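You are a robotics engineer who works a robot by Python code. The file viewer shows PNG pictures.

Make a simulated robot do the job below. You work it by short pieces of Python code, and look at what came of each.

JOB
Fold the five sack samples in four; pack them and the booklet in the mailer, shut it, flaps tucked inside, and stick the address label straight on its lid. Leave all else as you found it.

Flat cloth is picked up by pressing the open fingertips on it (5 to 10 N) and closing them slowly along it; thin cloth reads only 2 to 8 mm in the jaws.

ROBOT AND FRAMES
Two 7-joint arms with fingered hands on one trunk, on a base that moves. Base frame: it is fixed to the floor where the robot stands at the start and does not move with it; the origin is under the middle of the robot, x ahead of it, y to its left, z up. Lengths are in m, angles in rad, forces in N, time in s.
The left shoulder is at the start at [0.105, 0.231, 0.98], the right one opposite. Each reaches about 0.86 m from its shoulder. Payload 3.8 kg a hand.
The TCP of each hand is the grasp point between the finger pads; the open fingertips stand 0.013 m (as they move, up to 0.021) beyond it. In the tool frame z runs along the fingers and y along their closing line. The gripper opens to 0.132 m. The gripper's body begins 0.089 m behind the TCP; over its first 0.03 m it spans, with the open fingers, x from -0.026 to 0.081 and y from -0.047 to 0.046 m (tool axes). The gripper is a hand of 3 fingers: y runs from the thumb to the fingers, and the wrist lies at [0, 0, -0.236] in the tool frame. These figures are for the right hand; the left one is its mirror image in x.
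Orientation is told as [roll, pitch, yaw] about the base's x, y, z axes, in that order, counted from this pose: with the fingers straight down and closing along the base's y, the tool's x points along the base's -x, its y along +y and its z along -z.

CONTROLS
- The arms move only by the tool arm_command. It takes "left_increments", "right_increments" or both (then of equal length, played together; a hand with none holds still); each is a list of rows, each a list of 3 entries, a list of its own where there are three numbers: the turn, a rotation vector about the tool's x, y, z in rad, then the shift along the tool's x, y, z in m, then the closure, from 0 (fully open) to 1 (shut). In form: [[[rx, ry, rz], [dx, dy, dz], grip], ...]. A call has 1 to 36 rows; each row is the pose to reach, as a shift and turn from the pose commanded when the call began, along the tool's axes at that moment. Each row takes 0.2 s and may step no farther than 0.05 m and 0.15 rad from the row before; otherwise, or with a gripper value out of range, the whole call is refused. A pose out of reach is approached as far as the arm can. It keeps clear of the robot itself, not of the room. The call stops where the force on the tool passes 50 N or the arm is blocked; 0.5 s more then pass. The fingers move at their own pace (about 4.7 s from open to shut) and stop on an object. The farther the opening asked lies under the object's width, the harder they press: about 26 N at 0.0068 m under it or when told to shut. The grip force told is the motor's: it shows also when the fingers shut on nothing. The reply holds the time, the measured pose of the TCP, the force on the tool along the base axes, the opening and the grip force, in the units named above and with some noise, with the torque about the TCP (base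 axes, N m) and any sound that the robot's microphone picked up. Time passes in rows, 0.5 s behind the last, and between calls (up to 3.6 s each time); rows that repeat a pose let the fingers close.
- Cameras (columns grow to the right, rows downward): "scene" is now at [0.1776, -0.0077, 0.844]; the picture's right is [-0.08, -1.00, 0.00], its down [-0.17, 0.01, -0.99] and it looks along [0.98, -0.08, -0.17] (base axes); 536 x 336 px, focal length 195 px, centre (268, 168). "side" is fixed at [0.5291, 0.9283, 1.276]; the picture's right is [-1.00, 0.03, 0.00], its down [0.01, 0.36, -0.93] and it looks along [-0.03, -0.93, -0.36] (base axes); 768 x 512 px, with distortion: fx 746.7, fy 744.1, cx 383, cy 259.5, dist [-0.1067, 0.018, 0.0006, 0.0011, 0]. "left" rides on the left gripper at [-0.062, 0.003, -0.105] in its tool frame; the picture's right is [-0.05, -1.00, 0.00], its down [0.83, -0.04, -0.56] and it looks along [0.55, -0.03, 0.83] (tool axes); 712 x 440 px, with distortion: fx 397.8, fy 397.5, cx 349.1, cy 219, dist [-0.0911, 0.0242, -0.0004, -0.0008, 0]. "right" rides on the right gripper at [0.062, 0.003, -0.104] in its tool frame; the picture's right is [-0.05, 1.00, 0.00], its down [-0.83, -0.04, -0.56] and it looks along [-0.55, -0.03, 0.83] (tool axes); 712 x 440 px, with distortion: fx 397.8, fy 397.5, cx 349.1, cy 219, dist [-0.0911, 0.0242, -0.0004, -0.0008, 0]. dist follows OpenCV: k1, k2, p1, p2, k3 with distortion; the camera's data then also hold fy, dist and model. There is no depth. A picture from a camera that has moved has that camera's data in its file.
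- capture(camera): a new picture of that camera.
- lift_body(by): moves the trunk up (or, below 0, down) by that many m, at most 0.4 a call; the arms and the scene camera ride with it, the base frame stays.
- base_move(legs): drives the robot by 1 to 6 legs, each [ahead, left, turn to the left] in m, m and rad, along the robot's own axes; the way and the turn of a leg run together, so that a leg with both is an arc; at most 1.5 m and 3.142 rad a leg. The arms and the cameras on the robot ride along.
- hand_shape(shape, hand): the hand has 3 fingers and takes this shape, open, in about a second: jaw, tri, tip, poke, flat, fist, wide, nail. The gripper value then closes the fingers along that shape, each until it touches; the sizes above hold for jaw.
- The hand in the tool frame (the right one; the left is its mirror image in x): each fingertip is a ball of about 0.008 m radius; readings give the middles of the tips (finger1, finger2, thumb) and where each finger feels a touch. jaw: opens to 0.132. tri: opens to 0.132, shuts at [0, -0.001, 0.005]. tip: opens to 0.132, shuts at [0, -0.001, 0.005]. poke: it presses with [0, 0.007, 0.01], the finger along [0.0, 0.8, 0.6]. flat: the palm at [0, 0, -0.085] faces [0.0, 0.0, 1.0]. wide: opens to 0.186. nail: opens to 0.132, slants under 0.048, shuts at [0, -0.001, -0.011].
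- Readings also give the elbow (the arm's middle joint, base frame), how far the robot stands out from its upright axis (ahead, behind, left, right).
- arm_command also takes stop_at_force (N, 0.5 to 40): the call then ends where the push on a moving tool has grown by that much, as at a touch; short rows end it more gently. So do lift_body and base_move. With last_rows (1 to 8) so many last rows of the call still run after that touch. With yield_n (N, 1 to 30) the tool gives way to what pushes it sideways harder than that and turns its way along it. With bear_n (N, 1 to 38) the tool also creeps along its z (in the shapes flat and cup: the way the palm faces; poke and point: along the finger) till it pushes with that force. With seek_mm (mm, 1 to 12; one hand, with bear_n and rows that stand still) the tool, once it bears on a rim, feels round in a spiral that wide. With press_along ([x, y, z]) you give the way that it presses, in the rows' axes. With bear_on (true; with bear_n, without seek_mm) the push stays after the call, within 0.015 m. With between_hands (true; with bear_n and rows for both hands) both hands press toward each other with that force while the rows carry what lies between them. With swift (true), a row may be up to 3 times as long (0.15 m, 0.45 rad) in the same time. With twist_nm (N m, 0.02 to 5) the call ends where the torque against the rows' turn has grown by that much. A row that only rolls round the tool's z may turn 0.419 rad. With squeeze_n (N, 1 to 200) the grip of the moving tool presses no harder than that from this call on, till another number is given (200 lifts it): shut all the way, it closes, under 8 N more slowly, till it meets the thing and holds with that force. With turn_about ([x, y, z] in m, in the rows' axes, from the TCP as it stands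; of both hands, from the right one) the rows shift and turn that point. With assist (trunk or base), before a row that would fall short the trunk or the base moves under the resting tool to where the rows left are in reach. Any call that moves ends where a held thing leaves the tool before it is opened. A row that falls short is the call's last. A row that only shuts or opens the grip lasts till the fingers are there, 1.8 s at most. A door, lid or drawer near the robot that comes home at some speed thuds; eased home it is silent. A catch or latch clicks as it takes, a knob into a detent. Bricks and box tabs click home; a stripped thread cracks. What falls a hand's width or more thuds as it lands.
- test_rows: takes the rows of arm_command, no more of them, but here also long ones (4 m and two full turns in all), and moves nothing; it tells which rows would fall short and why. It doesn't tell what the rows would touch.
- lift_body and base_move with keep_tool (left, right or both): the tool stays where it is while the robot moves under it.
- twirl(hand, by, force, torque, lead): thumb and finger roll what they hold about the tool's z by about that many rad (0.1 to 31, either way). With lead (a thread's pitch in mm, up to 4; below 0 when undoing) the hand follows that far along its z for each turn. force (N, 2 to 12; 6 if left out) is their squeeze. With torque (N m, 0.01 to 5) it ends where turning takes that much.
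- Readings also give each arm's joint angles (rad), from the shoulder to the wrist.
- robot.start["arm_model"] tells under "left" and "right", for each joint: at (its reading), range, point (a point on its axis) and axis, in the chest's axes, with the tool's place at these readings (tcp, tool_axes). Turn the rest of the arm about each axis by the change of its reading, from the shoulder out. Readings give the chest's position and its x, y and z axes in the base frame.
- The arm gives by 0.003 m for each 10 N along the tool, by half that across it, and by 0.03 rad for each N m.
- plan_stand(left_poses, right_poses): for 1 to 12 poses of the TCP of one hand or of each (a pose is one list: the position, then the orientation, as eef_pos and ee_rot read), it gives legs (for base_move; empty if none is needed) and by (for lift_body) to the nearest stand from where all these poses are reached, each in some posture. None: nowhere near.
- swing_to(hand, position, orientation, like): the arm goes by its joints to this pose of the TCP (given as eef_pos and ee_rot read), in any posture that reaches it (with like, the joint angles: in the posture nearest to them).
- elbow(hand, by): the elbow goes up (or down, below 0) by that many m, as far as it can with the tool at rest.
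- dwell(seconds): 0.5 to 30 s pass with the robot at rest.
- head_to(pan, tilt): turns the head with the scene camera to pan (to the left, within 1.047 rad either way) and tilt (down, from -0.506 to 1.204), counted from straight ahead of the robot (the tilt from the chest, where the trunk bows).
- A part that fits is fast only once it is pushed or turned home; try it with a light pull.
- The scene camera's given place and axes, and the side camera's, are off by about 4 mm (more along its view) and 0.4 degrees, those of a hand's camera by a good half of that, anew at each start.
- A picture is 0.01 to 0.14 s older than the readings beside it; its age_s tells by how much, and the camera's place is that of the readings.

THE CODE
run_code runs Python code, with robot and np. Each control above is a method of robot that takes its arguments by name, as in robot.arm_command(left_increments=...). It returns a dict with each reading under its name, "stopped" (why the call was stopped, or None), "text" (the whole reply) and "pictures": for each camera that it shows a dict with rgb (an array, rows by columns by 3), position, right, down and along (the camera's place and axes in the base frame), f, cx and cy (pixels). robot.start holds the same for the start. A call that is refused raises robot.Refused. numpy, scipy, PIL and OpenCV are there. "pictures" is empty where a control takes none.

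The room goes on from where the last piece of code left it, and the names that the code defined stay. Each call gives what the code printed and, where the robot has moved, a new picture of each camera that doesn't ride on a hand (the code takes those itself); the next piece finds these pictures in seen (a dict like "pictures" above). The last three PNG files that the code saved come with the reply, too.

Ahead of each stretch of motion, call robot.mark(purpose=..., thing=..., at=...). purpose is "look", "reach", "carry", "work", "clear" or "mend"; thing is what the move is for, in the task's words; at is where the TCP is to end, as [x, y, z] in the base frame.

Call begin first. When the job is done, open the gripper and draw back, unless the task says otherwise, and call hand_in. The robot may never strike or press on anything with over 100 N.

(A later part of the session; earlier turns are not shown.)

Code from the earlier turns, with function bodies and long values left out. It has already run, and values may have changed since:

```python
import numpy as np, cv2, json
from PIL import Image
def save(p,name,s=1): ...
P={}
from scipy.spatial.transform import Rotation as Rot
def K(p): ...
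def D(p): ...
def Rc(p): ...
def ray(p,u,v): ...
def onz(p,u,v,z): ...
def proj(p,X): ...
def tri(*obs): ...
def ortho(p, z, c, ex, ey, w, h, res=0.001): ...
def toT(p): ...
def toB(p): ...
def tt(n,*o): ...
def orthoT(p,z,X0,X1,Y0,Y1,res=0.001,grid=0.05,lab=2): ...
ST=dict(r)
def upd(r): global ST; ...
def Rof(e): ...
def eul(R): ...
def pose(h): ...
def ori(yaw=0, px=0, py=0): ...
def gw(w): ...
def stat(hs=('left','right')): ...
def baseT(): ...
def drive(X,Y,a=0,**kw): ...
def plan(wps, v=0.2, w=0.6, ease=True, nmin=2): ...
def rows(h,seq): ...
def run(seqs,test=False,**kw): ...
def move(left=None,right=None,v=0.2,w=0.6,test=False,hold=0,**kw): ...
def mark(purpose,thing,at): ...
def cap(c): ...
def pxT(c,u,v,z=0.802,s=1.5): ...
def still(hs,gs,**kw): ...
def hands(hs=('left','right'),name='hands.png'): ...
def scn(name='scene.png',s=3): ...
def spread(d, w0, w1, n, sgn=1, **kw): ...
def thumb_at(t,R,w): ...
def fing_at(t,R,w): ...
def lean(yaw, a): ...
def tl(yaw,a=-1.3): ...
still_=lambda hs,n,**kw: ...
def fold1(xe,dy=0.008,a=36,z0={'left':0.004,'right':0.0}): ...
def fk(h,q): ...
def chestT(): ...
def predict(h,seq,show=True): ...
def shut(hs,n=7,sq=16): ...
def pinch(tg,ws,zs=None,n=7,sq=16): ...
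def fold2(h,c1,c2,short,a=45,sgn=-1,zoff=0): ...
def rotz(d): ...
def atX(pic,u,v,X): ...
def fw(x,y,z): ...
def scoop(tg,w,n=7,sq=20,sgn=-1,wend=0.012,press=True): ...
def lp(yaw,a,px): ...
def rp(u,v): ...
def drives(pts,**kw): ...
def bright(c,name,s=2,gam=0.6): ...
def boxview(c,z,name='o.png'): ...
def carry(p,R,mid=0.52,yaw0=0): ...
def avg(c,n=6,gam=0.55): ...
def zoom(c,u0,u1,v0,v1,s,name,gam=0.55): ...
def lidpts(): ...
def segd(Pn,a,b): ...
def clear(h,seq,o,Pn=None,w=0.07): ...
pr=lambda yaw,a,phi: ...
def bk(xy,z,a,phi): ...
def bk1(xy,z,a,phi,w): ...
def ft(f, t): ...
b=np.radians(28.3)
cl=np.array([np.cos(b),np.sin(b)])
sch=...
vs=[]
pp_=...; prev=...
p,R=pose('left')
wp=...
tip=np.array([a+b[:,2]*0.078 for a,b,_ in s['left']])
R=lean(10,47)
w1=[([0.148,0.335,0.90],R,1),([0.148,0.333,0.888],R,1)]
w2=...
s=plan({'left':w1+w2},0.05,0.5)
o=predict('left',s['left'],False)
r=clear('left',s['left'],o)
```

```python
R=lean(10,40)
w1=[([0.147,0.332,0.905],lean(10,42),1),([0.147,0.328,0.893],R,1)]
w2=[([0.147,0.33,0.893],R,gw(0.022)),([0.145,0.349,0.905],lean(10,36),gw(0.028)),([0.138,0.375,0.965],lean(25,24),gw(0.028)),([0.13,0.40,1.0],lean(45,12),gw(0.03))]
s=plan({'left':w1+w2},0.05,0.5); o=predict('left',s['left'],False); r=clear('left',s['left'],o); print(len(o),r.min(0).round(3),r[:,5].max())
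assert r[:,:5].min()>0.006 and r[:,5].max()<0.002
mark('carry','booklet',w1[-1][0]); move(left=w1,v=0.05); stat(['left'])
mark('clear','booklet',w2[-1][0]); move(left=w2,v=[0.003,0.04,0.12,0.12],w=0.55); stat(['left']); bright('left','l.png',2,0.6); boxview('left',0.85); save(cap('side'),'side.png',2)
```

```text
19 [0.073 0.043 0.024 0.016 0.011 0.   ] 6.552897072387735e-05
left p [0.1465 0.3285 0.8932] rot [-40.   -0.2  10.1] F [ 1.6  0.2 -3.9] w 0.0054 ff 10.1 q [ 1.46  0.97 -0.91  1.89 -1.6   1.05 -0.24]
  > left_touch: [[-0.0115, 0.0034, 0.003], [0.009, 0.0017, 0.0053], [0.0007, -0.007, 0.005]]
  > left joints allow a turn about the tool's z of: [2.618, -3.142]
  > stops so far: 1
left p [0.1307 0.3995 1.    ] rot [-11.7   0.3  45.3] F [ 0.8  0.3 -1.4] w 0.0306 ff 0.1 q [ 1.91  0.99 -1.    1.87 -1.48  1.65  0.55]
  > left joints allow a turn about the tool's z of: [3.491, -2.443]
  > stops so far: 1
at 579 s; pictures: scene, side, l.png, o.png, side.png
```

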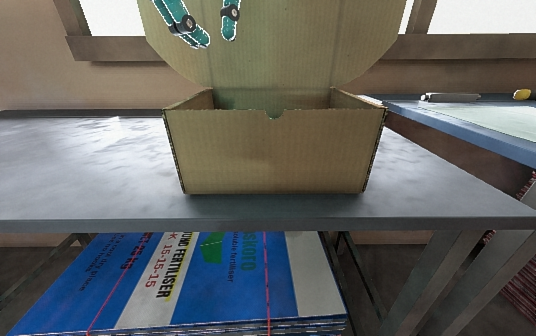

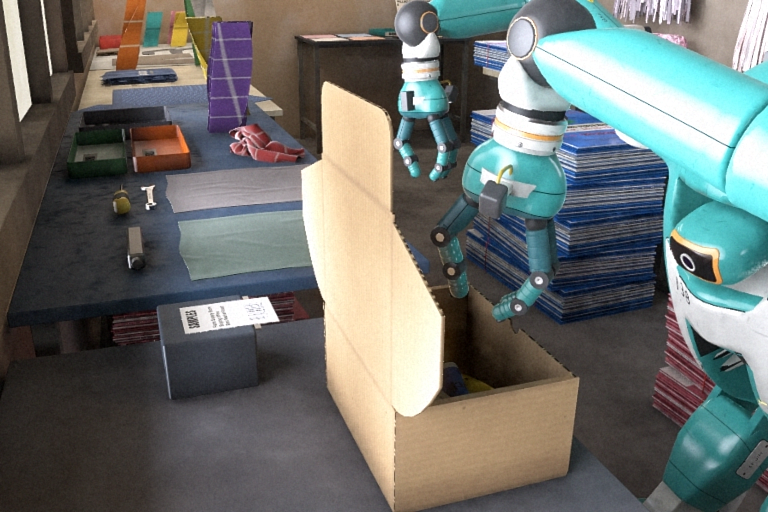

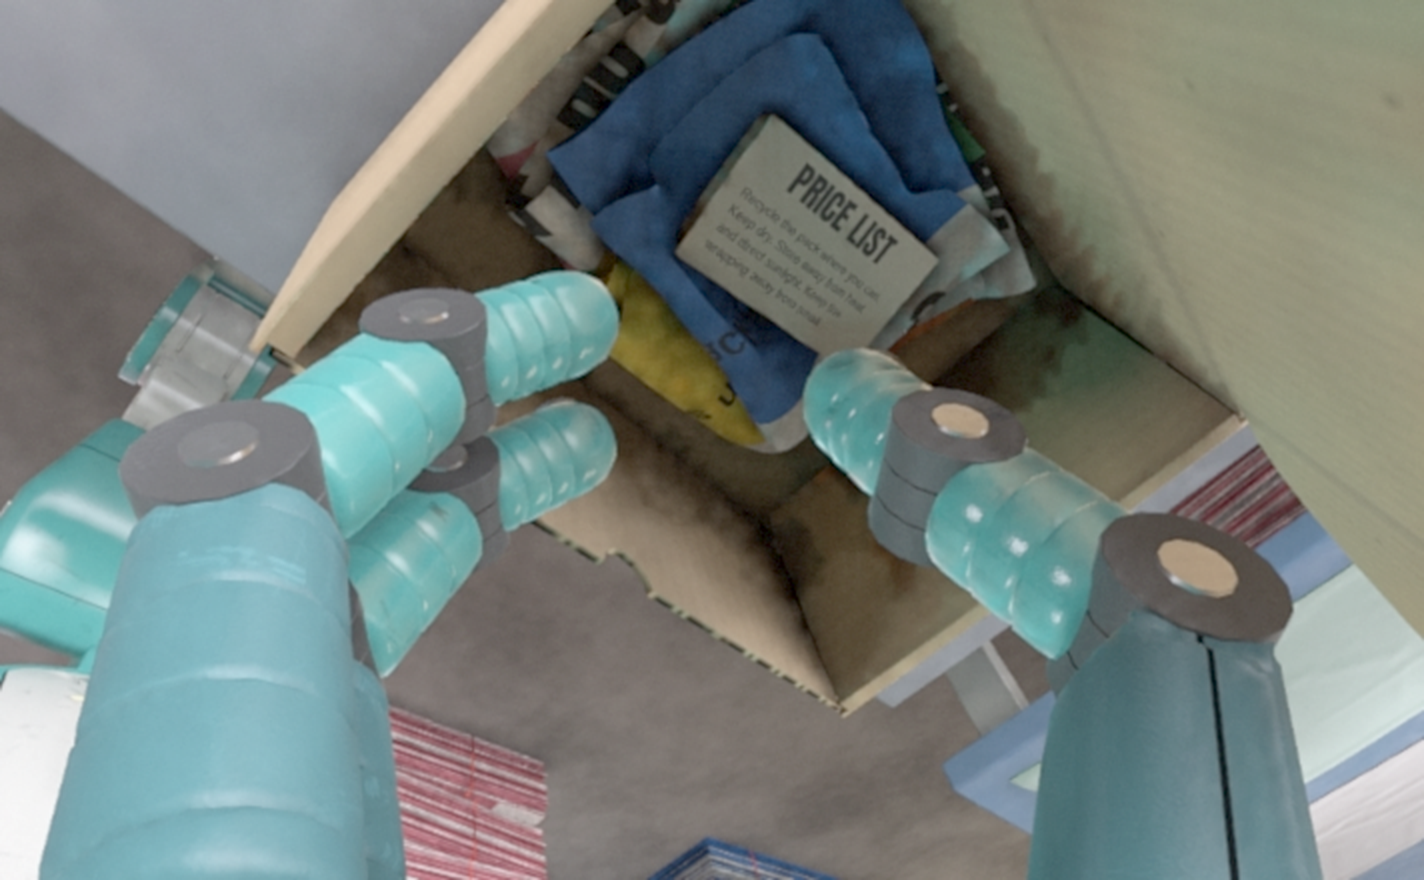

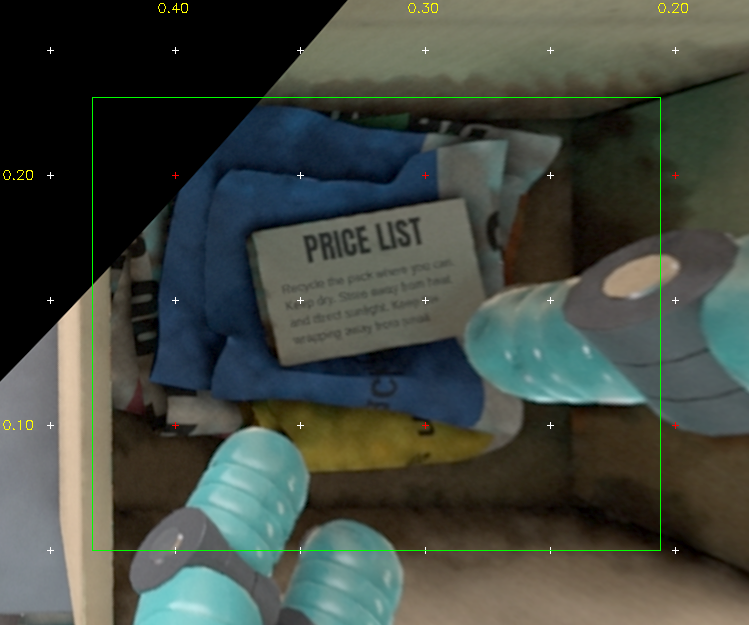

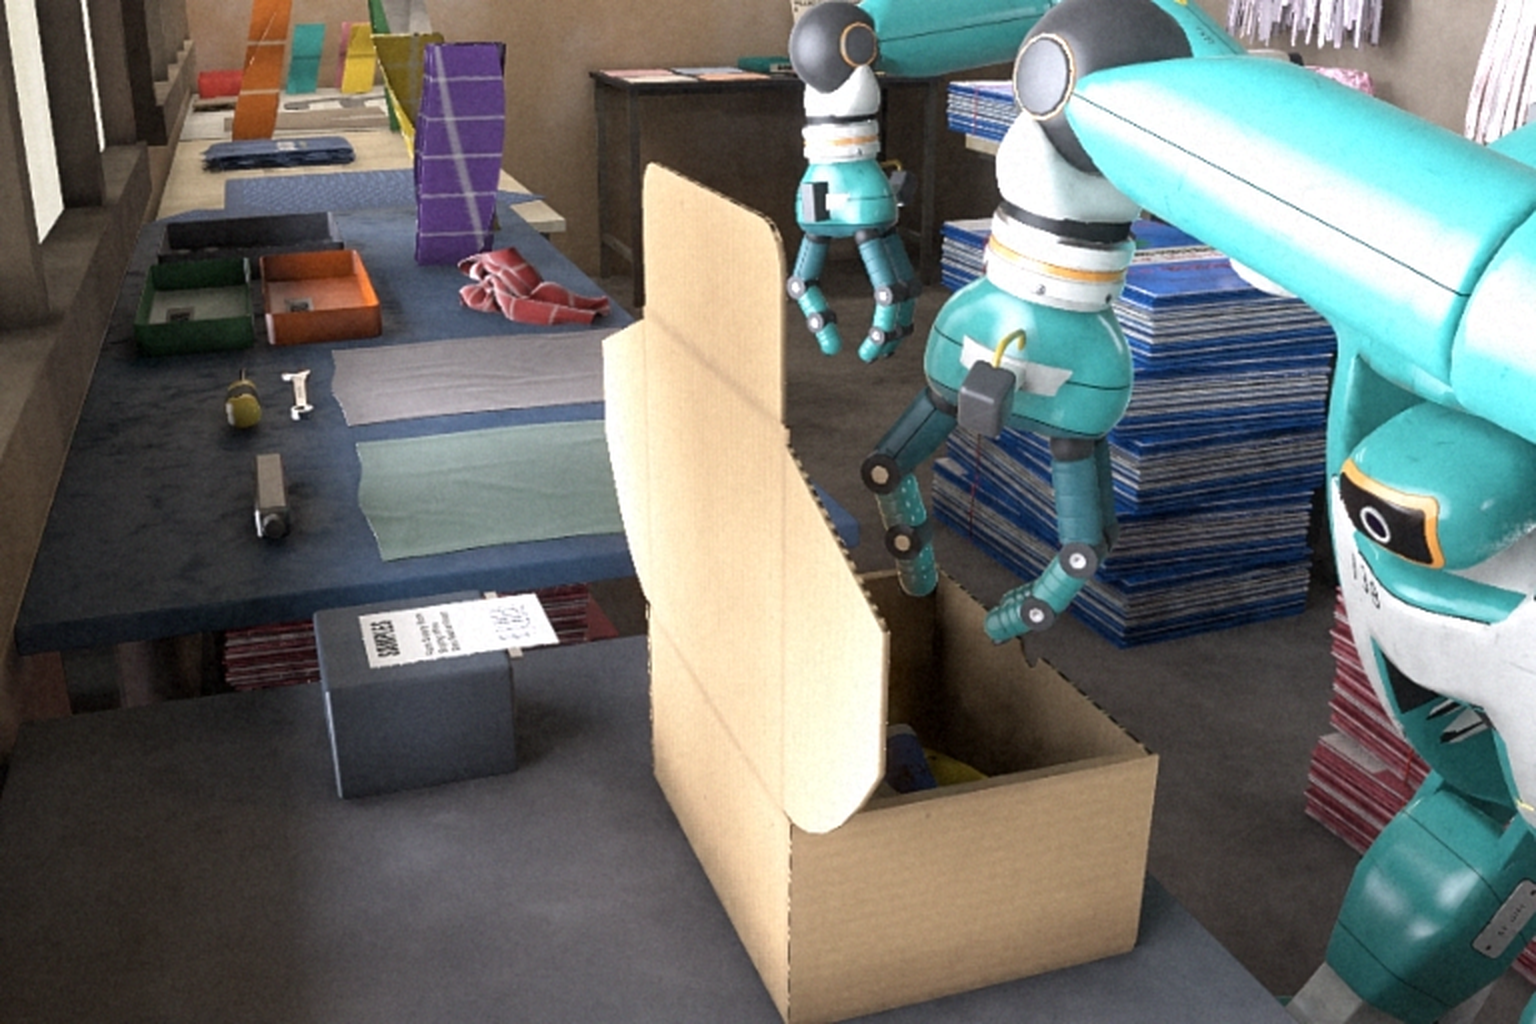

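```python
GEO={'left':dict(X=0.239,Y=0.433,z=0.919,sg=1),'right':dict(X=0.236,Y=0.210,z=0.916,sg=-1)}
def roty(deg): return Rot.from_euler('y',deg,degrees=True).as_matrix()
def flap(h,phi,tau,s=0.129,d=0.08,n=0.0,a0=8,be=0):
    g=GEO[h]; sg=g['sg']
    R0_=Rot.from_euler('x',-sg*a0,degrees=True).as_matrix()@lean(90,be)
    M=roty(-tau)@rotz(sg*phi)
    return np.array([g['X'],g['Y'],g['z']])+M@np.array([n,sg*d,s]),M@R0_
def fl(h,phi,tau,w,**k): return (*flap(h,phi,tau,**k),gw(w))
for a0 in (0,8,15):
  for h in ('left','right'):
    pre=[([0.15,0.48,1.085],lean(70,8),gw(0.035))] if h=='left' else [([0.09,0.04,1.07],lean(60,0),gw(0.035))]
    wp=pre+[fl(h,0,0,0.035,s=0.178,a0=a0),fl(h,0,0,0.035,a0=a0)]+[fl(h,ph,0,0,a0=a0) for ph in range(15,106,15)]+[fl(h,96,t,0,a0=a0) for t in (10,20,30,40,46)]
    s=plan({h:wp},0.15,0.5)[h]; o=predict(h,s,False); q=np.array([x[0] for x in o])
    print(a0,h,len(o),'err',max(x[3] for x in o).round(4)); print('  ',q.min(0).round(2),q.max(0).round(2)); print('   end',o[-1][0].round(2),o[-1][1].round(3),o[-1][2].round(3))
```

```text
0 left 38 err 0.0806
   [ 1.38  0.7  -1.2   1.07 -2.57  1.62  0.58] [ 2.15  1.11 -0.66  2.51 -1.32  2.01  3.  ]
   end [ 1.38  0.7  -0.75  2.51 -2.57  2.01  3.  ] [-0.007  0.677  0.974] [-0.079  0.423  1.116]
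0 right 44 err 0.0177
   [ 1.65  0.9  -1.32  1.09  0.85 -2.   -2.45] [ 2.13  2.17 -0.95  2.51  2.05 -1.53  0.44]
   end [ 1.89  1.03 -1.32  2.51  0.85 -1.76  0.44] [-0.003 -0.069  1.14 ] [-0.07   0.221  1.113]
8 left 38 err 0.0885
   [ 1.33  0.68 -1.29  1.08 -2.82  1.57  0.58] [ 2.2   1.12 -0.68  2.51 -1.36  2.01  3.  ]
   end [ 1.33  0.68 -0.84  2.51 -2.82  2.01  3.  ] [-0.015  0.675  0.957] [-0.085  0.415  1.088]
8 right 44 err 0.0404
   [ 1.65  0.93 -1.41  1.11  0.65 -1.95 -2.46] [ 2.1   2.17 -0.95  2.51  2.05 -1.53  0.51]
   end [ 1.88  0.97 -1.41  2.51  0.65 -1.88  0.51] [ 0.006 -0.055  1.128] [-0.077  0.23   1.086]
15 left 39 err 0.0908
   [ 1.35  0.7  -1.28  1.11 -2.86  1.62  0.58] [ 2.21  1.2  -0.69  2.51 -1.33  2.01  3.  ]
   end [ 1.35  0.72 -1.    2.51 -2.86  2.01  3.  ] [-0.015  0.683  0.962] [-0.092  0.41   1.058]
15 right 44 err 0.0507
   [ 1.65  0.91 -1.51  1.12  0.47 -1.99 -2.47] [ 2.11  2.17 -0.94  2.51  2.05 -1.53  0.55]
   end [ 1.87  0.91 -1.51  2.51  0.47 -1.99  0.55] [ 0.014 -0.04   1.117] [-0.086  0.236  1.058]
at 579 s; pictures: none, as the robot has not moved
```

```python
def fl2(h,phi,tau,w,s=0.129,d=0.08,a0=0,be=0,dy=0):
    p,R=flap(h,phi,tau,s=s,d=d,a0=a0,be=be); sg=GEO[h]['sg']
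    return (p,R@rotz(sg*dy),gw(w))
def path(h,aE,dyE,be0,tE=43,phE=95):
    pre=[([0.15,0.48,1.085],lean(70,8),gw(0.035))] if h=='left' else [([0.09,0.04,1.07],lean(60,0),gw(0.035))]
    return pre+[fl2(h,0,0,0.035,s=0.178,be=be0),fl2(h,0,0,0.035,be=be0)]+[fl2(h,ph,0,0,be=be0*(1-ph/100),dy=dyE*ph/100) for ph in (25,50,75,100)]+[fl2(h,phE,t,0,a0=aE*t/tE,dy=dyE) for t in (15,30,tE)]
for h in ('left','right'): run({h:path(h,0,0,0)},test=True)
for dx,dz,aE,dyE in [(0,0.08,0,10),(-0.05,0,0,10),(-0.05,0.08,0,0),(-0.05,0.08,0,10),(-0.05,0.08,-8,10),(-0.05,0,-8,10),(0,0.08,-8,15)]:
  for h in ('left','right'):
    wp=[(np.array(a)-[dx,0,dz],b,c) for a,b,c in path(h,aE,dyE,10)]
    s=plan({h:wp},0.15,0.5)[h]; o=predict(h,s,False); q=np.array([x[0] for x in o])
    print((dx,dz,aE,dyE),h,'err',max(x[3] for x in o).round(4),'q4',q[:,3].min().round(2),q[:,3].max().round(2),'q6',abs(q[:,5]).max().round(2),'end',o[-1][0].round(2))
```

```text
left hand would fall short: row 9, 10 (row 9: joint 1, 7 at its end (1 is at the shoulder); short by 0.024 m and 0.175 rad; another posture of the arm reaches the last pose; with assist the robot looks for a place from which the rows are in reach)
left fingertips at the last pose, as now bent (base frame): [[0.373, 0.291, 0.949], [0.389, 0.297, 0.965], [0.364, 0.337, 0.955]]
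every row is in reach
right fingertips at the last pose, as now bent (base frame): [[0.417, 0.136, 0.946], [0.434, 0.139, 0.962], [0.436, 0.089, 0.952]]
(0, 0.08, 0, 10) left err 0.0085 q4 1.48 2.47 q6 1.97 end [ 1.31  0.8  -0.95  2.47 -2.65  1.97  3.  ]
(0, 0.08, 0, 10) right err 0.0 q4 1.48 2.5 q6 1.76 end [ 1.73  0.99 -1.42  2.5   0.66 -1.71  0.24]
(-0.05, 0, 0, 10) left err 0.0048 q4 1.01 2.34 q6 1.91 end [ 1.59  0.92 -0.91  2.34 -2.33  1.87  3.  ]
(-0.05, 0, 0, 10) right err 0.0 q4 1.01 2.36 q6 1.95 end [ 1.83  1.06 -1.21  2.36  0.91 -1.65  0.02]
(-0.05, 0.08, 0, 0) left err 0.0096 q4 1.19 2.32 q6 1.88 end [ 1.26  0.78 -0.84  2.32 -2.68  1.87  3.  ]
(-0.05, 0.08, 0, 0) right err 0.0 q4 1.19 2.34 q6 1.77 end [ 1.71  1.01 -1.37  2.34  0.67 -1.58  0.27]
(-0.05, 0.08, 0, 10) left err 0.0014 q4 1.19 2.32 q6 1.8 end [ 1.42  0.89 -1.02  2.32 -2.57  1.77  3.  ]
(-0.05, 0.08, 0, 10) right err 0.0 q4 1.2 2.34 q6 1.77 end [ 1.71  1.01 -1.37  2.34  0.67 -1.58  0.1 ]
(-0.05, 0.08, -8, 10) left err 0.0016 q4 1.2 2.25 q6 1.8 end [ 1.51  0.93 -1.03  2.25 -2.34  1.7   3.  ]
(-0.05, 0.08, -8, 10) right err 0.0 q4 1.19 2.28 q6 1.77 end [ 1.73  1.03 -1.31  2.28  0.87 -1.52  0.  ]
(-0.05, 0, -8, 10) left err 0.0046 q4 1.02 2.25 q6 1.91 end [ 1.7   0.99 -0.97  2.25 -2.1   1.75  3.  ]
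(-0.05, 0, -8, 10) right err 0.0 q4 1.01 2.27 q6 1.95 end [ 1.84  1.07 -1.15  2.27  1.09 -1.61 -0.07]
(0, 0.08, -8, 15) left err 0.0045 q4 1.48 2.42 q6 1.85 end [ 1.44  0.89 -0.99  2.42 -2.37  1.85  3.  ]
(0, 0.08, -8, 15) right err 0.0 q4 1.48 2.44 q6 1.76 end [ 1.74  1.03 -1.34  2.44  0.86 -1.61  0.06]
at 579 s; pictures: scene, side
```

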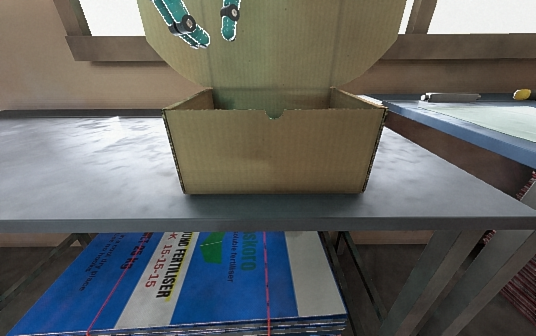

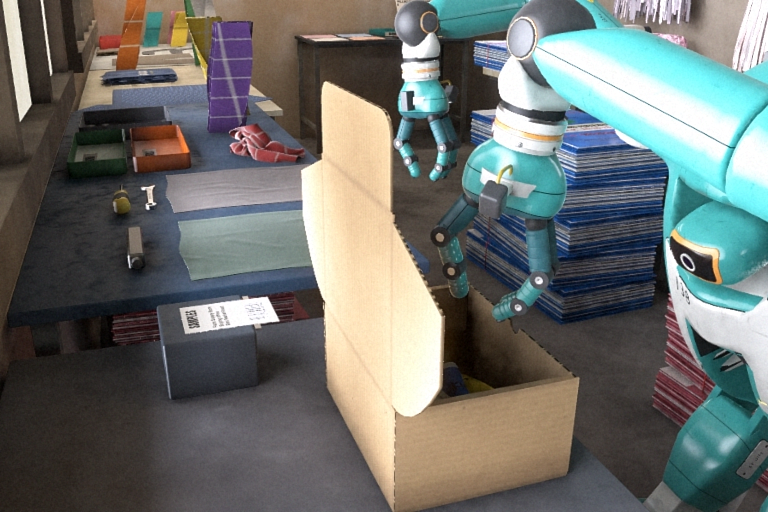

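```python
def fl3(h,phi,tau,w,s=0.127,d=0.082,a0=None,be=0,n=0.0):
    g=GEO[h]; sg=g['sg']; a0=(9 if h=='left' else 0) if a0 is None else a0
    R0_=Rot.from_euler('x',-sg*a0,degrees=True).as_matrix()@(lean(-90,-be) if h=='left' else lean(90,be))
    M=roty(-tau)@rotz(sg*phi)
    return (np.array([g['X'],g['Y'],g['z']])+M@np.array([n,sg*d,s])-(M@R0_)[:,2]*0.0045,M@R0_,gw(w))
PRE={'left':[([0.11,0.47,1.06],lean(5,5),gw(0.035)),([0.16,0.53,1.10],lean(-55,-5),gw(0.035)),fl3('left',0,0,0.035,s=0.174,be=8)],
     'right':[([0.0,-0.05,1.04],lean(45,-2),gw(0.035)),([0.13,0.08,1.10],lean(75,5),gw(0.035)),fl3('right',0,0,0.035,s=0.174,be=8)]}
for h in ('left','right'):
    wp=PRE[h]+[fl3(h,0,0,0.035,be=8)]+[fl3(h,ph,0,0,be=8) for ph in (25,50,75,105)]+[fl3(h,95,t,0,be=8) for t in (15,30,44)]
    s=plan({h:[(np.array(a)-[-0.05,0,0],b,c) for a,b,c in wp]},0.15,0.5)[h]; o=predict(h,s,False); q=np.array([x[0] for x in o])
    print(h,'err',max(x[3] for x in o).round(4),q.min(0).round(2),q.max(0).round(2),'end',o[-1][0].round(2),o[-1][1].round(3),o[-1][2].round(3))
```

```text
left err 0.0001 [ 1.9   0.72 -1.35  0.96 -2.4   1.66 -2.55] [ 2.12  1.04 -0.94  2.37 -1.35  2.01  0.48] end [ 1.9   0.89 -1.35  2.37 -2.4   1.91  0.38] [0.021 0.679 1.128] [-0.046  0.389  1.099]
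right err 0.0001 [ 1.65  0.69 -1.28  0.96  0.93 -2.01 -2.56] [ 2.14  2.16 -0.96  2.32  2.04 -1.53  0.28] end [ 1.9   0.95 -1.28  2.32  0.93 -1.82  0.28] [ 0.01  -0.046  1.136] [-0.025  0.251  1.124]
at 579 s; pictures: none, as the robot has not moved
```

```python
mark('reach',"mailer's side flaps",fl3('left',0,0,0.035)[0])
drive(-0.41,0.32,0)
PRE={'left':[([0.10,0.47,1.05],lean(0,5),gw(0.035)),([0.16,0.53,1.09],lean(-55,-12),gw(0.035)),fl3('left',0,0,0.035,s=0.172,be=14)],
     'right':[([-0.01,-0.06,1.03],lean(45,0),gw(0.035)),([0.13,0.08,1.09],lean(75,12),gw(0.035)),fl3('right',0,0,0.035,s=0.172,be=14)]}
s=plan(PRE,0.2,0.65); ok=True
for h in s:
    o=predict(h,s[h],False); r=clear(h,s[h],o); print(h,len(o),r.min(0).round(3),r[:,5].max().round(4),o[-1][0].round(2)); ok&=r[:,:5].min()>0.003 and r[:,5].max()<0.003
assert ok
run(s); stat(); hands(); scn(); save(cap('side'),'side.png',2)
```

```text
base [-0.4119  0.3215 -0.003 ] None
left 20 [0.131 0.074 0.075 0.026 0.021 0.   ] 0.0 [ 2.03  0.97 -0.93  1.15 -1.6   1.76 -2.47]
right 20 [0.114 0.047 0.049 0.09  0.016 0.   ] 0.0 [ 2.1   0.94 -1.06  1.16  1.5  -1.8  -2.46]
left p [0.2392 0.5161 1.0941] rot [ 14.   -8.9 -90.3] F [ 1.4  0.7 -1.4] w 0.0345 ff 0.1 q [ 2.14  1.03 -1.18  1.15 -1.44  1.65 -2.48]
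right p [0.2366 0.1273 1.0912] rot [-13.9  -0.1  89.9] F [ 0.4 -0.  -0.3] w 0.0345 ff 0.1 q [ 2.15  0.96 -1.16  1.16  1.57 -1.75 -2.46]
  > left joints allow a turn about the tool's z of: [0.524, -5.411]
  > right joints allow a turn about the tool's z of: [5.411, -0.524]
  > stops so far: 1
at 585 s; pictures: scene, side, hands.png, scene.png, side.png
```

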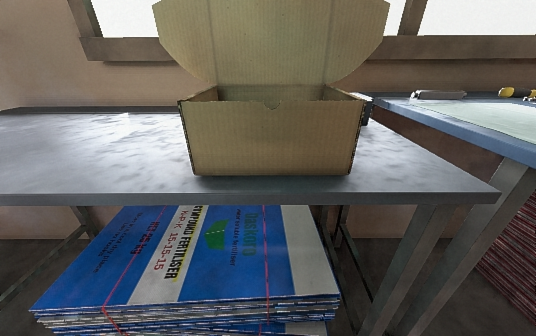

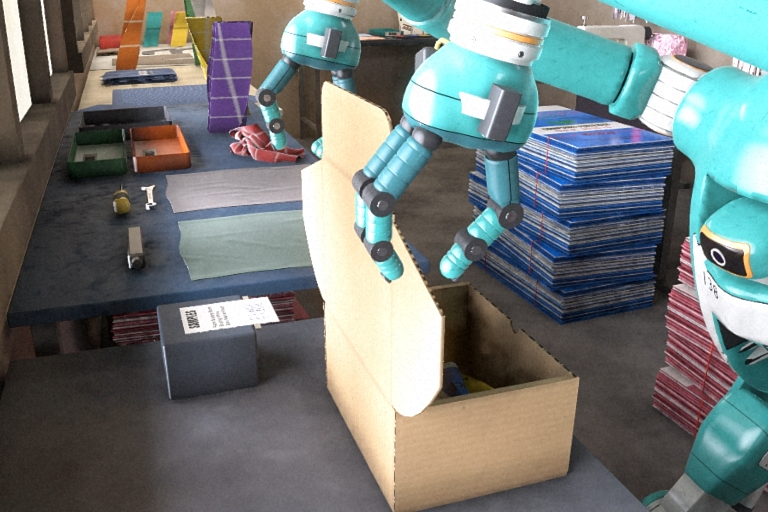

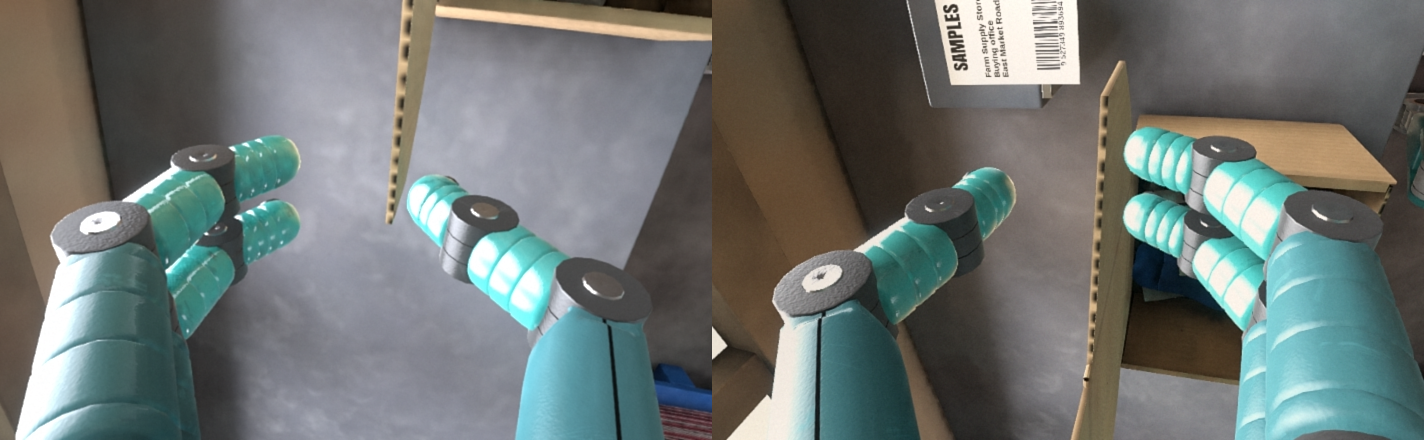

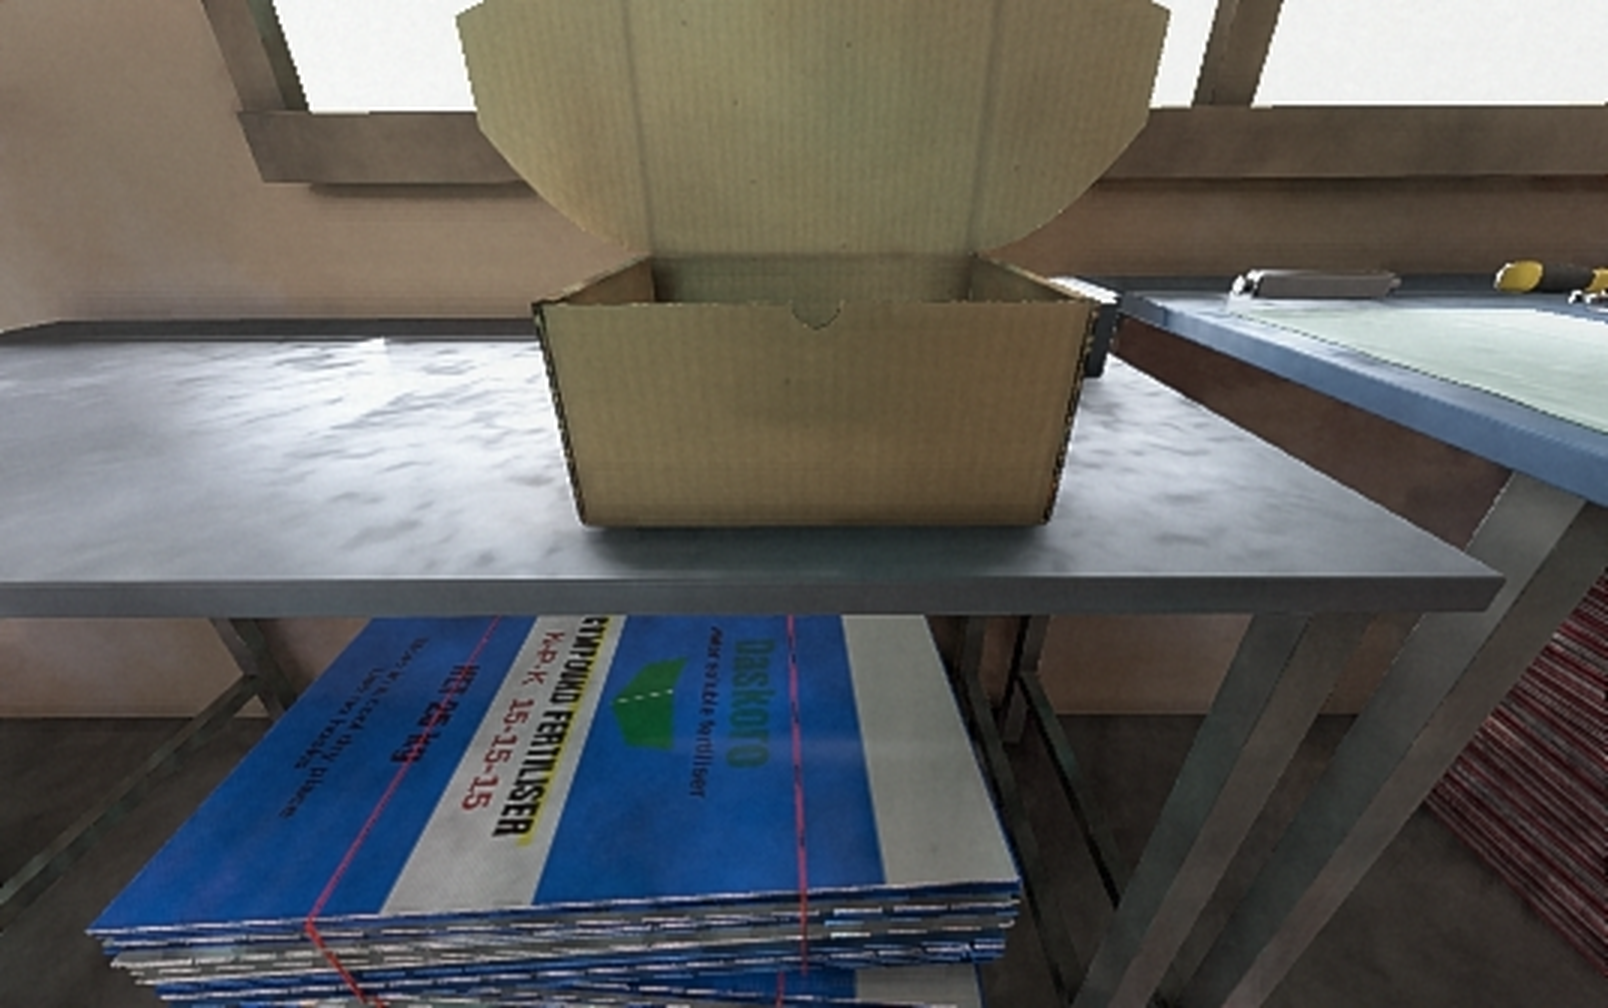

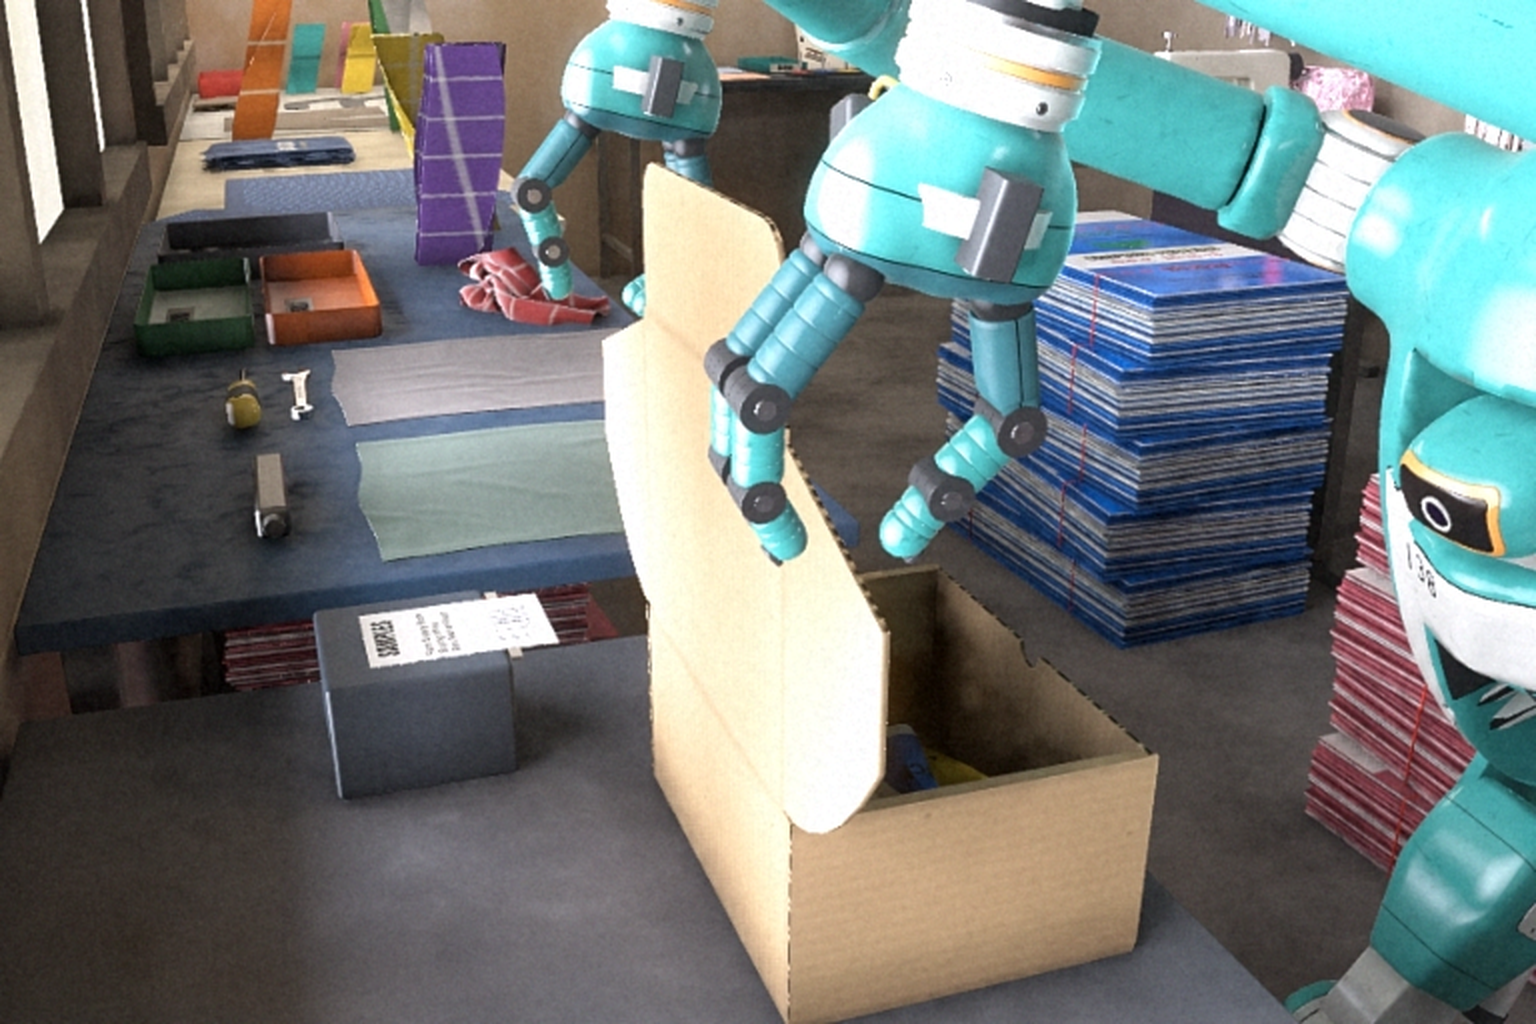

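```python
a=avg('left',4,0.8); b=avg('right',4,0.8); P_fl={k:P[k] for k in ('left','right','side','scene')}; P_lab2=P['right']
def gridcrop(im,u0,u1,v0,v1,s):
    c=cv2.resize(im[v0:v1,u0:u1],None,fx=s,fy=s,interpolation=cv2.INTER_CUBIC).copy()
    for u in range((u0//20+1)*20,u1,20): cv2.line(c,((u-u0)*s,0),((u-u0)*s,8),(255,255,0),1); cv2.putText(c,str(u),((u-u0)*s-12,20),0,0.4,(255,255,0),1)
    for v in range((v0//20+1)*20,v1,20): cv2.line(c,(0,(v-v0)*s),(8,(v-v0)*s),(255,255,0),1); cv2.putText(c,str(v),(10,(v-v0)*s+4),0,0.4,(255,255,0),1)
    return c
Image.fromarray(np.hstack([gridcrop(a,360,520,0,440,3),gridcrop(b,340,500,0,440,3)])).save('z.png')
Image.fromarray(gridcrop(avg('scene',6,0.8),140,400,0,190,6)).save('s.png')
```

```text
at 585 s; pictures: z.png, s.png
```

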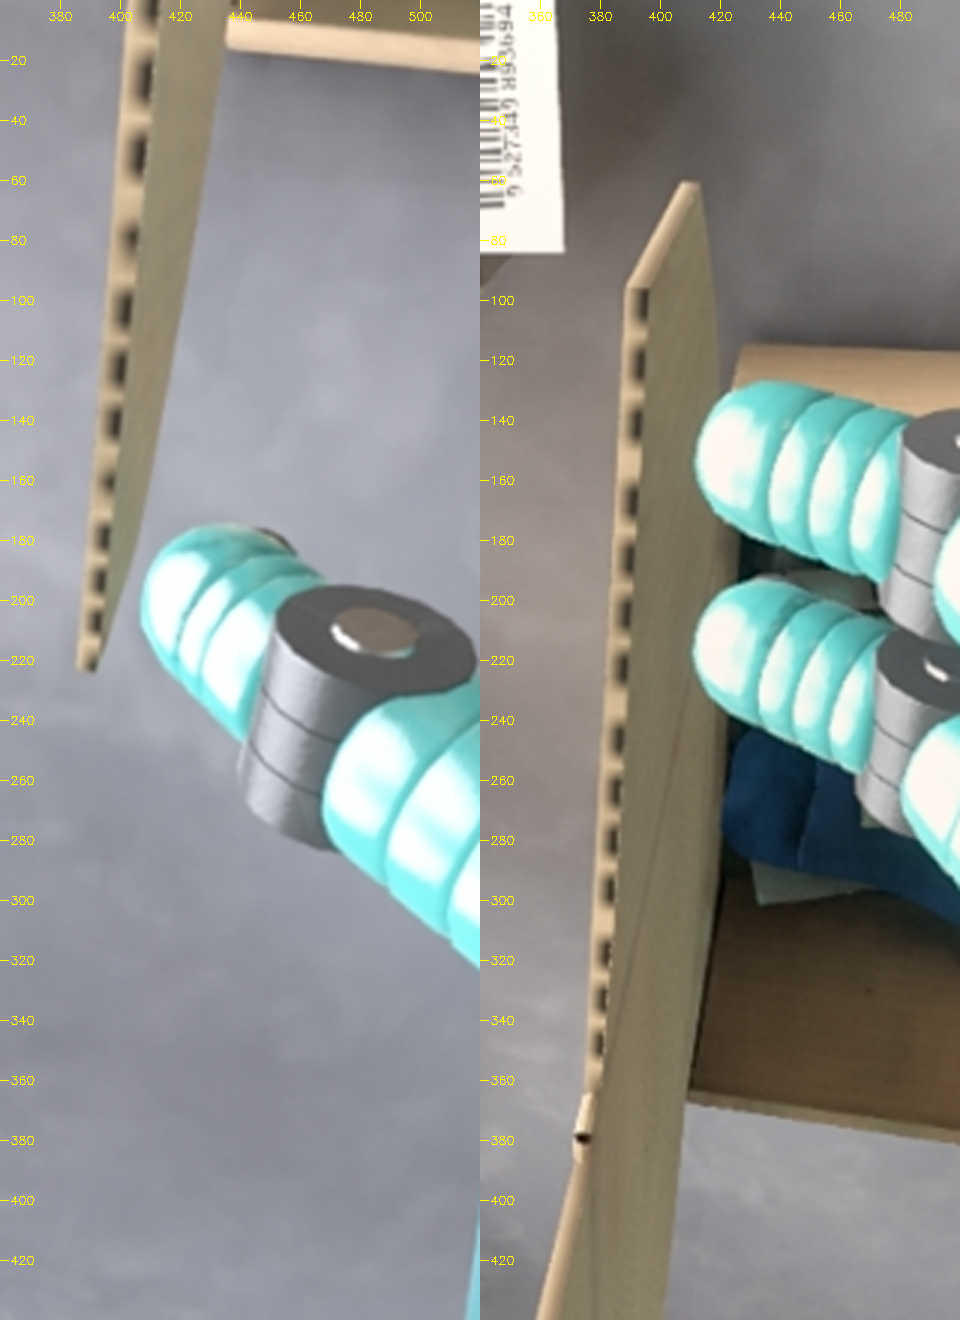

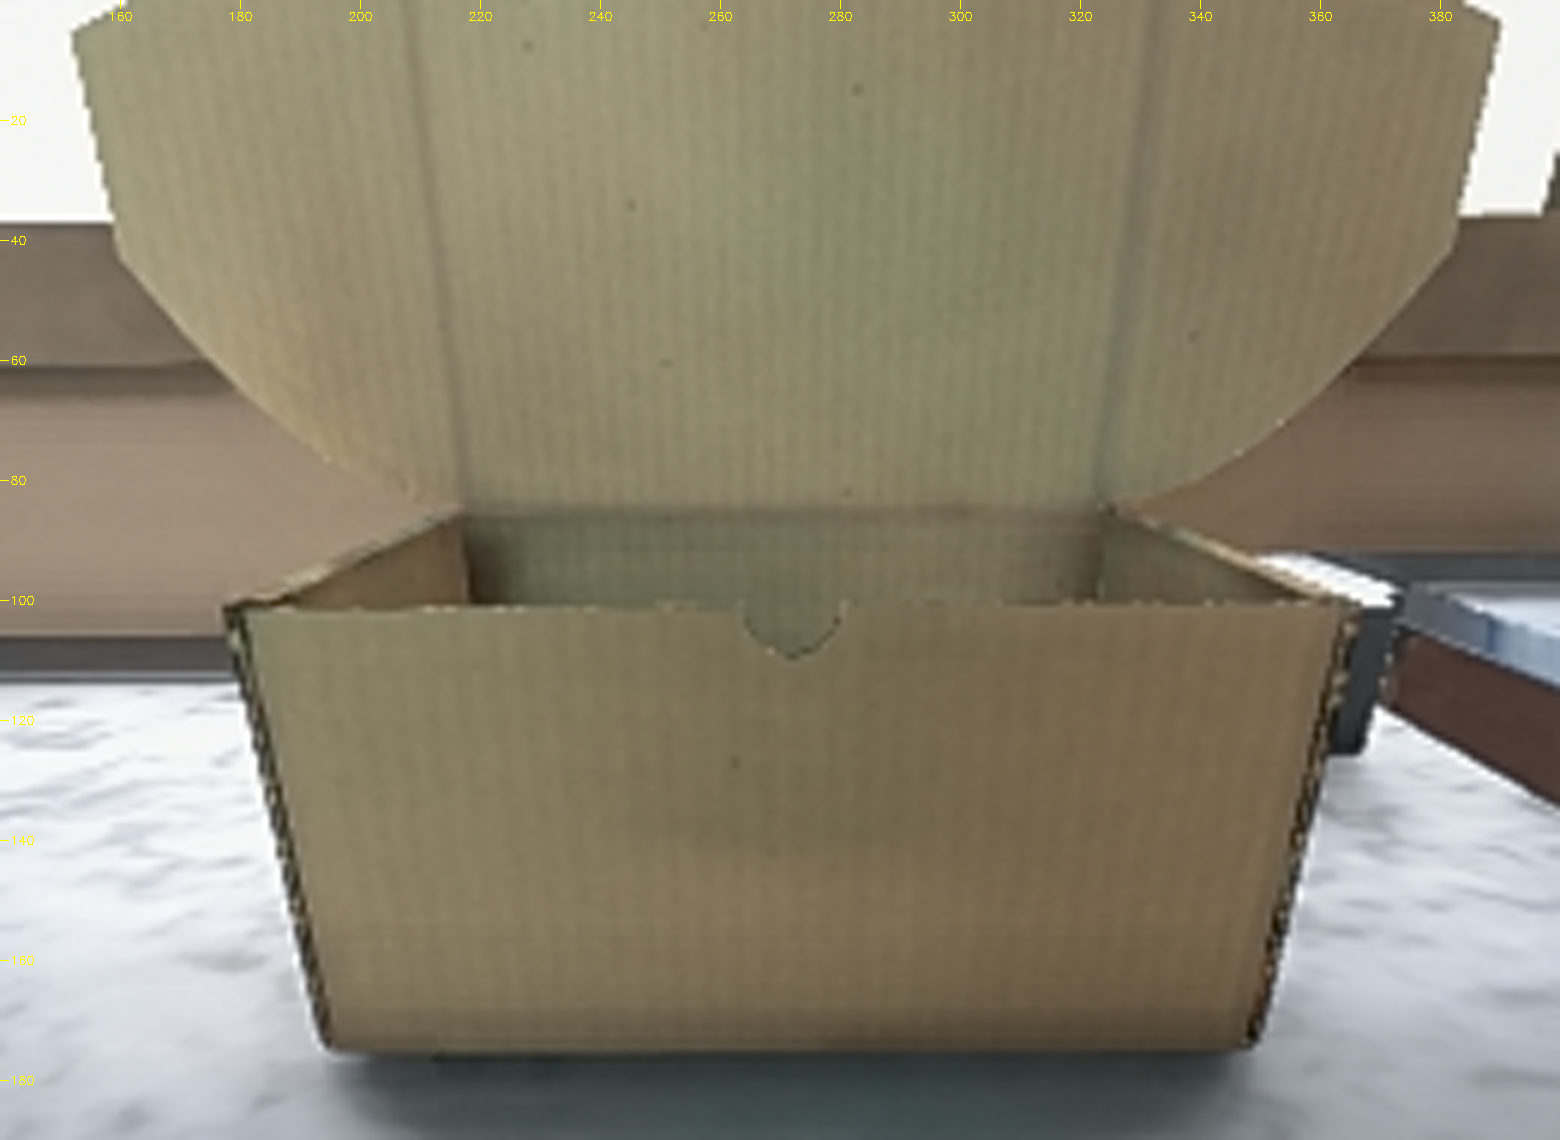

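```python
Sd,Sc,Lc,Rc=P_fl['side'],P['scene'],P_fl['left'],P_fl['right']
sc=lambda x,y:(Sc,140+x/6-0.5,y/6-0.5)
lc=lambda x,y:(Lc,360+x/3-0.5,y/3-0.5); rc=lambda x,y:(Rc,340+(x-480)/3-0.5,y/3-0.5)
tt('L up tip side+scene',(Sd,443,316),sc(72,36)); tt('L up tip left+scene',lc(87,670),sc(72,36)); tt('L up tip left+side',lc(87,670),(Sd,443,316))
tt('L low tip',(Sd,442,388),sc(118,258))
tt('R up tip side+scene',(Sd,301.5,170),sc(1500,22)); tt('R up tip right+scene',rc(638,288),sc(1500,22)); tt('R up right+side',rc(638,288),(Sd,301.5,170))
tt('R low tip',rc(690,183),sc(1455,248))
tt('R lid corner',rc(583,1137),(Sd,322,159.5))
tt('FL rim',(Sd,579,377),sc(224,607)); tt('FR rim',(Sd,468,282),sc(1362,600)); tt('hinge L',(Sd,395,412),sc(462,508))
for n,pt in dict(creaseL=sc(415,60),creaseL2=sc(455,430),creaseR=sc(1146,60),creaseR2=sc(1110,430),hingeL=sc(462,512),hingeR=sc(1103,510)).items(): print(n,atX(*pt,0.2335).round(4))
for z in (1.05,1.053): print(toT(onz(*lc(87,670),z)).round(4),toT(onz(*rc(638,288),z)).round(4))
print('L wall inner/outer rim',toT(onz(*lc(232,20),0.917)).round(4),toT(onz(*lc(230,48),0.917)).round(4),toT(onz(*lc(478,45),0.917)).round(4),toT(onz(*lc(478,72),0.917)).round(4))
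for z in (1.095,1.098): print('R lid corner',toT(onz(*rc(583,1137),z)).round(4))
print('R rim front',pxT(Rc,1394-712,184,0.916,1).round(4),pxT(Rc,1389-712,188,0.916,1).round(4))
```

```text
Traceback (most recent call last):
  File "code211", line 4, in <module>
    tt('L up tip side+scene',(Sd,443,316),sc(72,36)); tt('L up tip left+scene',lc(87,670),sc(72,36)); tt('L up tip left+side',lc(87,670),(Sd,443,316))
    ~~^^^^^^^^^^^^^^^^^^^^^^^^^^^^^^^^^^^^^^^^^^^^^^
  File "code5", line 8, in tt
    X,e=tri(*o); print(n,toT(X),e); return toT(X)
        ~~~^^^^
  File "code2", line 19, in tri
    o,d=ray(p,u,v); M=np.eye(3)-np.outer(d,d); A+=M;b+=M@o; rs.append((o,M))
        ~~~^^^^^^^
  File "code2", line 10, in ray
    d=Rc(p)@np.array([xy[0],xy[1],1.]); return np.array(p['position'],float),d/np.linalg.norm(d)
      ~~^^^
TypeError: 'dict' object is not callable
at 585 s; pictures: none, as the robot has not moved
```

```python
import linecache
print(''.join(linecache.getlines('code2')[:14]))
def Rc(p): return np.array([p['right'],p['down'],p['along']],float).T
pS,pC,pL,pR=P_fl['side'],P['scene'],P_fl['left'],P_fl['right']
sc_=lambda x,y:(pC,140+x/6-0.5,y/6-0.5)
lc_=lambda x,y:(pL,360+x/3-0.5,y/3-0.5); rc_=lambda x,y:(pR,340+(x-480)/3-0.5,y/3-0.5)
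tt('L up tip side+scene',(pS,443,316),sc_(72,36)); tt('L up tip left+scene',lc_(87,670),sc_(72,36)); tt('L up tip left+side',lc_(87,670),(pS,443,316))
tt('L low tip',(pS,442,388),sc_(118,258))
tt('R up tip side+scene',(pS,301.5,170),sc_(1500,22)); tt('R up tip right+scene',rc_(638,288),sc_(1500,22)); tt('R up right+side',rc_(638,288),(pS,301.5,170))
tt('R low tip',rc_(690,183),sc_(1455,248))
tt('R lid corner',rc_(583,1137),(pS,322,159.5))
tt('FL rim',(pS,579,377),sc_(224,607)); tt('FR rim',(pS,468,282),sc_(1362,600)); tt('hinge L',(pS,395,412),sc_(462,508))
for n,pt_ in dict(creaseL=sc_(415,60),creaseL2=sc_(455,430),creaseR=sc_(1146,60),creaseR2=sc_(1110,430),hingeL=sc_(462,512),hingeR=sc_(1103,510)).items(): print(n,atX(*pt_,0.2335).round(4))
for z in (1.05,1.053): print(toT(onz(*lc_(87,670),z)).round(4),toT(onz(*rc_(638,288),z)).round(4))
print('L wall inner/outer rim',toT(onz(*lc_(232,20),0.917)).round(4),toT(onz(*lc_(230,48),0.917)).round(4),toT(onz(*lc_(478,45),0.917)).round(4),toT(onz(*lc_(478,72),0.917)).round(4))
for z in (1.095,1.098): print('R lid corner',toT(onz(*rc_(583,1137),z)).round(4))
print('R rim front',pxT(pR,1394-712,184,0.916,1).round(4),pxT(pR,1389-712,188,0.916,1).round(4))
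```

```text
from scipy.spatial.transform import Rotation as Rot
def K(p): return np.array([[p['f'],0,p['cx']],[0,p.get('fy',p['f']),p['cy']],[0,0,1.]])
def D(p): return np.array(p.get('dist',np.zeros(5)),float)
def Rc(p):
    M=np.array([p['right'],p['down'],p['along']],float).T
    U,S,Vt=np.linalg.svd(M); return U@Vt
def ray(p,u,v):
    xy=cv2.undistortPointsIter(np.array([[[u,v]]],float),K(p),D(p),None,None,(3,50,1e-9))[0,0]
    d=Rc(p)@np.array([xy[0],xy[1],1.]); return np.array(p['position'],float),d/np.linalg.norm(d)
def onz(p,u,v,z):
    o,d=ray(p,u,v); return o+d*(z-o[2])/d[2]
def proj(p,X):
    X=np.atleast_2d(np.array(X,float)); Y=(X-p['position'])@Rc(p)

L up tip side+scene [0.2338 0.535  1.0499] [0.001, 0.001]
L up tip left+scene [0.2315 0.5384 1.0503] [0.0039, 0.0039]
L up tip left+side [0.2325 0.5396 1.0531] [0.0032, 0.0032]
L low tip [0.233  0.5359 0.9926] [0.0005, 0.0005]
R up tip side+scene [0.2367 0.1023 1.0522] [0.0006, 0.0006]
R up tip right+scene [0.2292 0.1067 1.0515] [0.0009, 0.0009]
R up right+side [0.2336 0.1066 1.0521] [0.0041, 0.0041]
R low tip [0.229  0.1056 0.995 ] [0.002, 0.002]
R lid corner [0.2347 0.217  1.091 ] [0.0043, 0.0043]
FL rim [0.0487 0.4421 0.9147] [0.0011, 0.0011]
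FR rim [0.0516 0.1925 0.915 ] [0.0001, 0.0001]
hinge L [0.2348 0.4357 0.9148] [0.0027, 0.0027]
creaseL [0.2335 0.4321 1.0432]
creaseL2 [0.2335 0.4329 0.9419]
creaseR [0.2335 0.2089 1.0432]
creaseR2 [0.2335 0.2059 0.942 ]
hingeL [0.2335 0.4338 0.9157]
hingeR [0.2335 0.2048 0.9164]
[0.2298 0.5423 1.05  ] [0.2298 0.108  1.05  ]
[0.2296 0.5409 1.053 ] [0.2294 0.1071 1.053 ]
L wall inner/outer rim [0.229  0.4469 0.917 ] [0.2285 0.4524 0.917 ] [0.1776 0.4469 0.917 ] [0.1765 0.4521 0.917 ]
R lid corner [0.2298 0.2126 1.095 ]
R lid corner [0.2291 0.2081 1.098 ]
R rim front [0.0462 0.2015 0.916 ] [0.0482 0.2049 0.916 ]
at 585 s; pictures: none, as the robot has not moved
```

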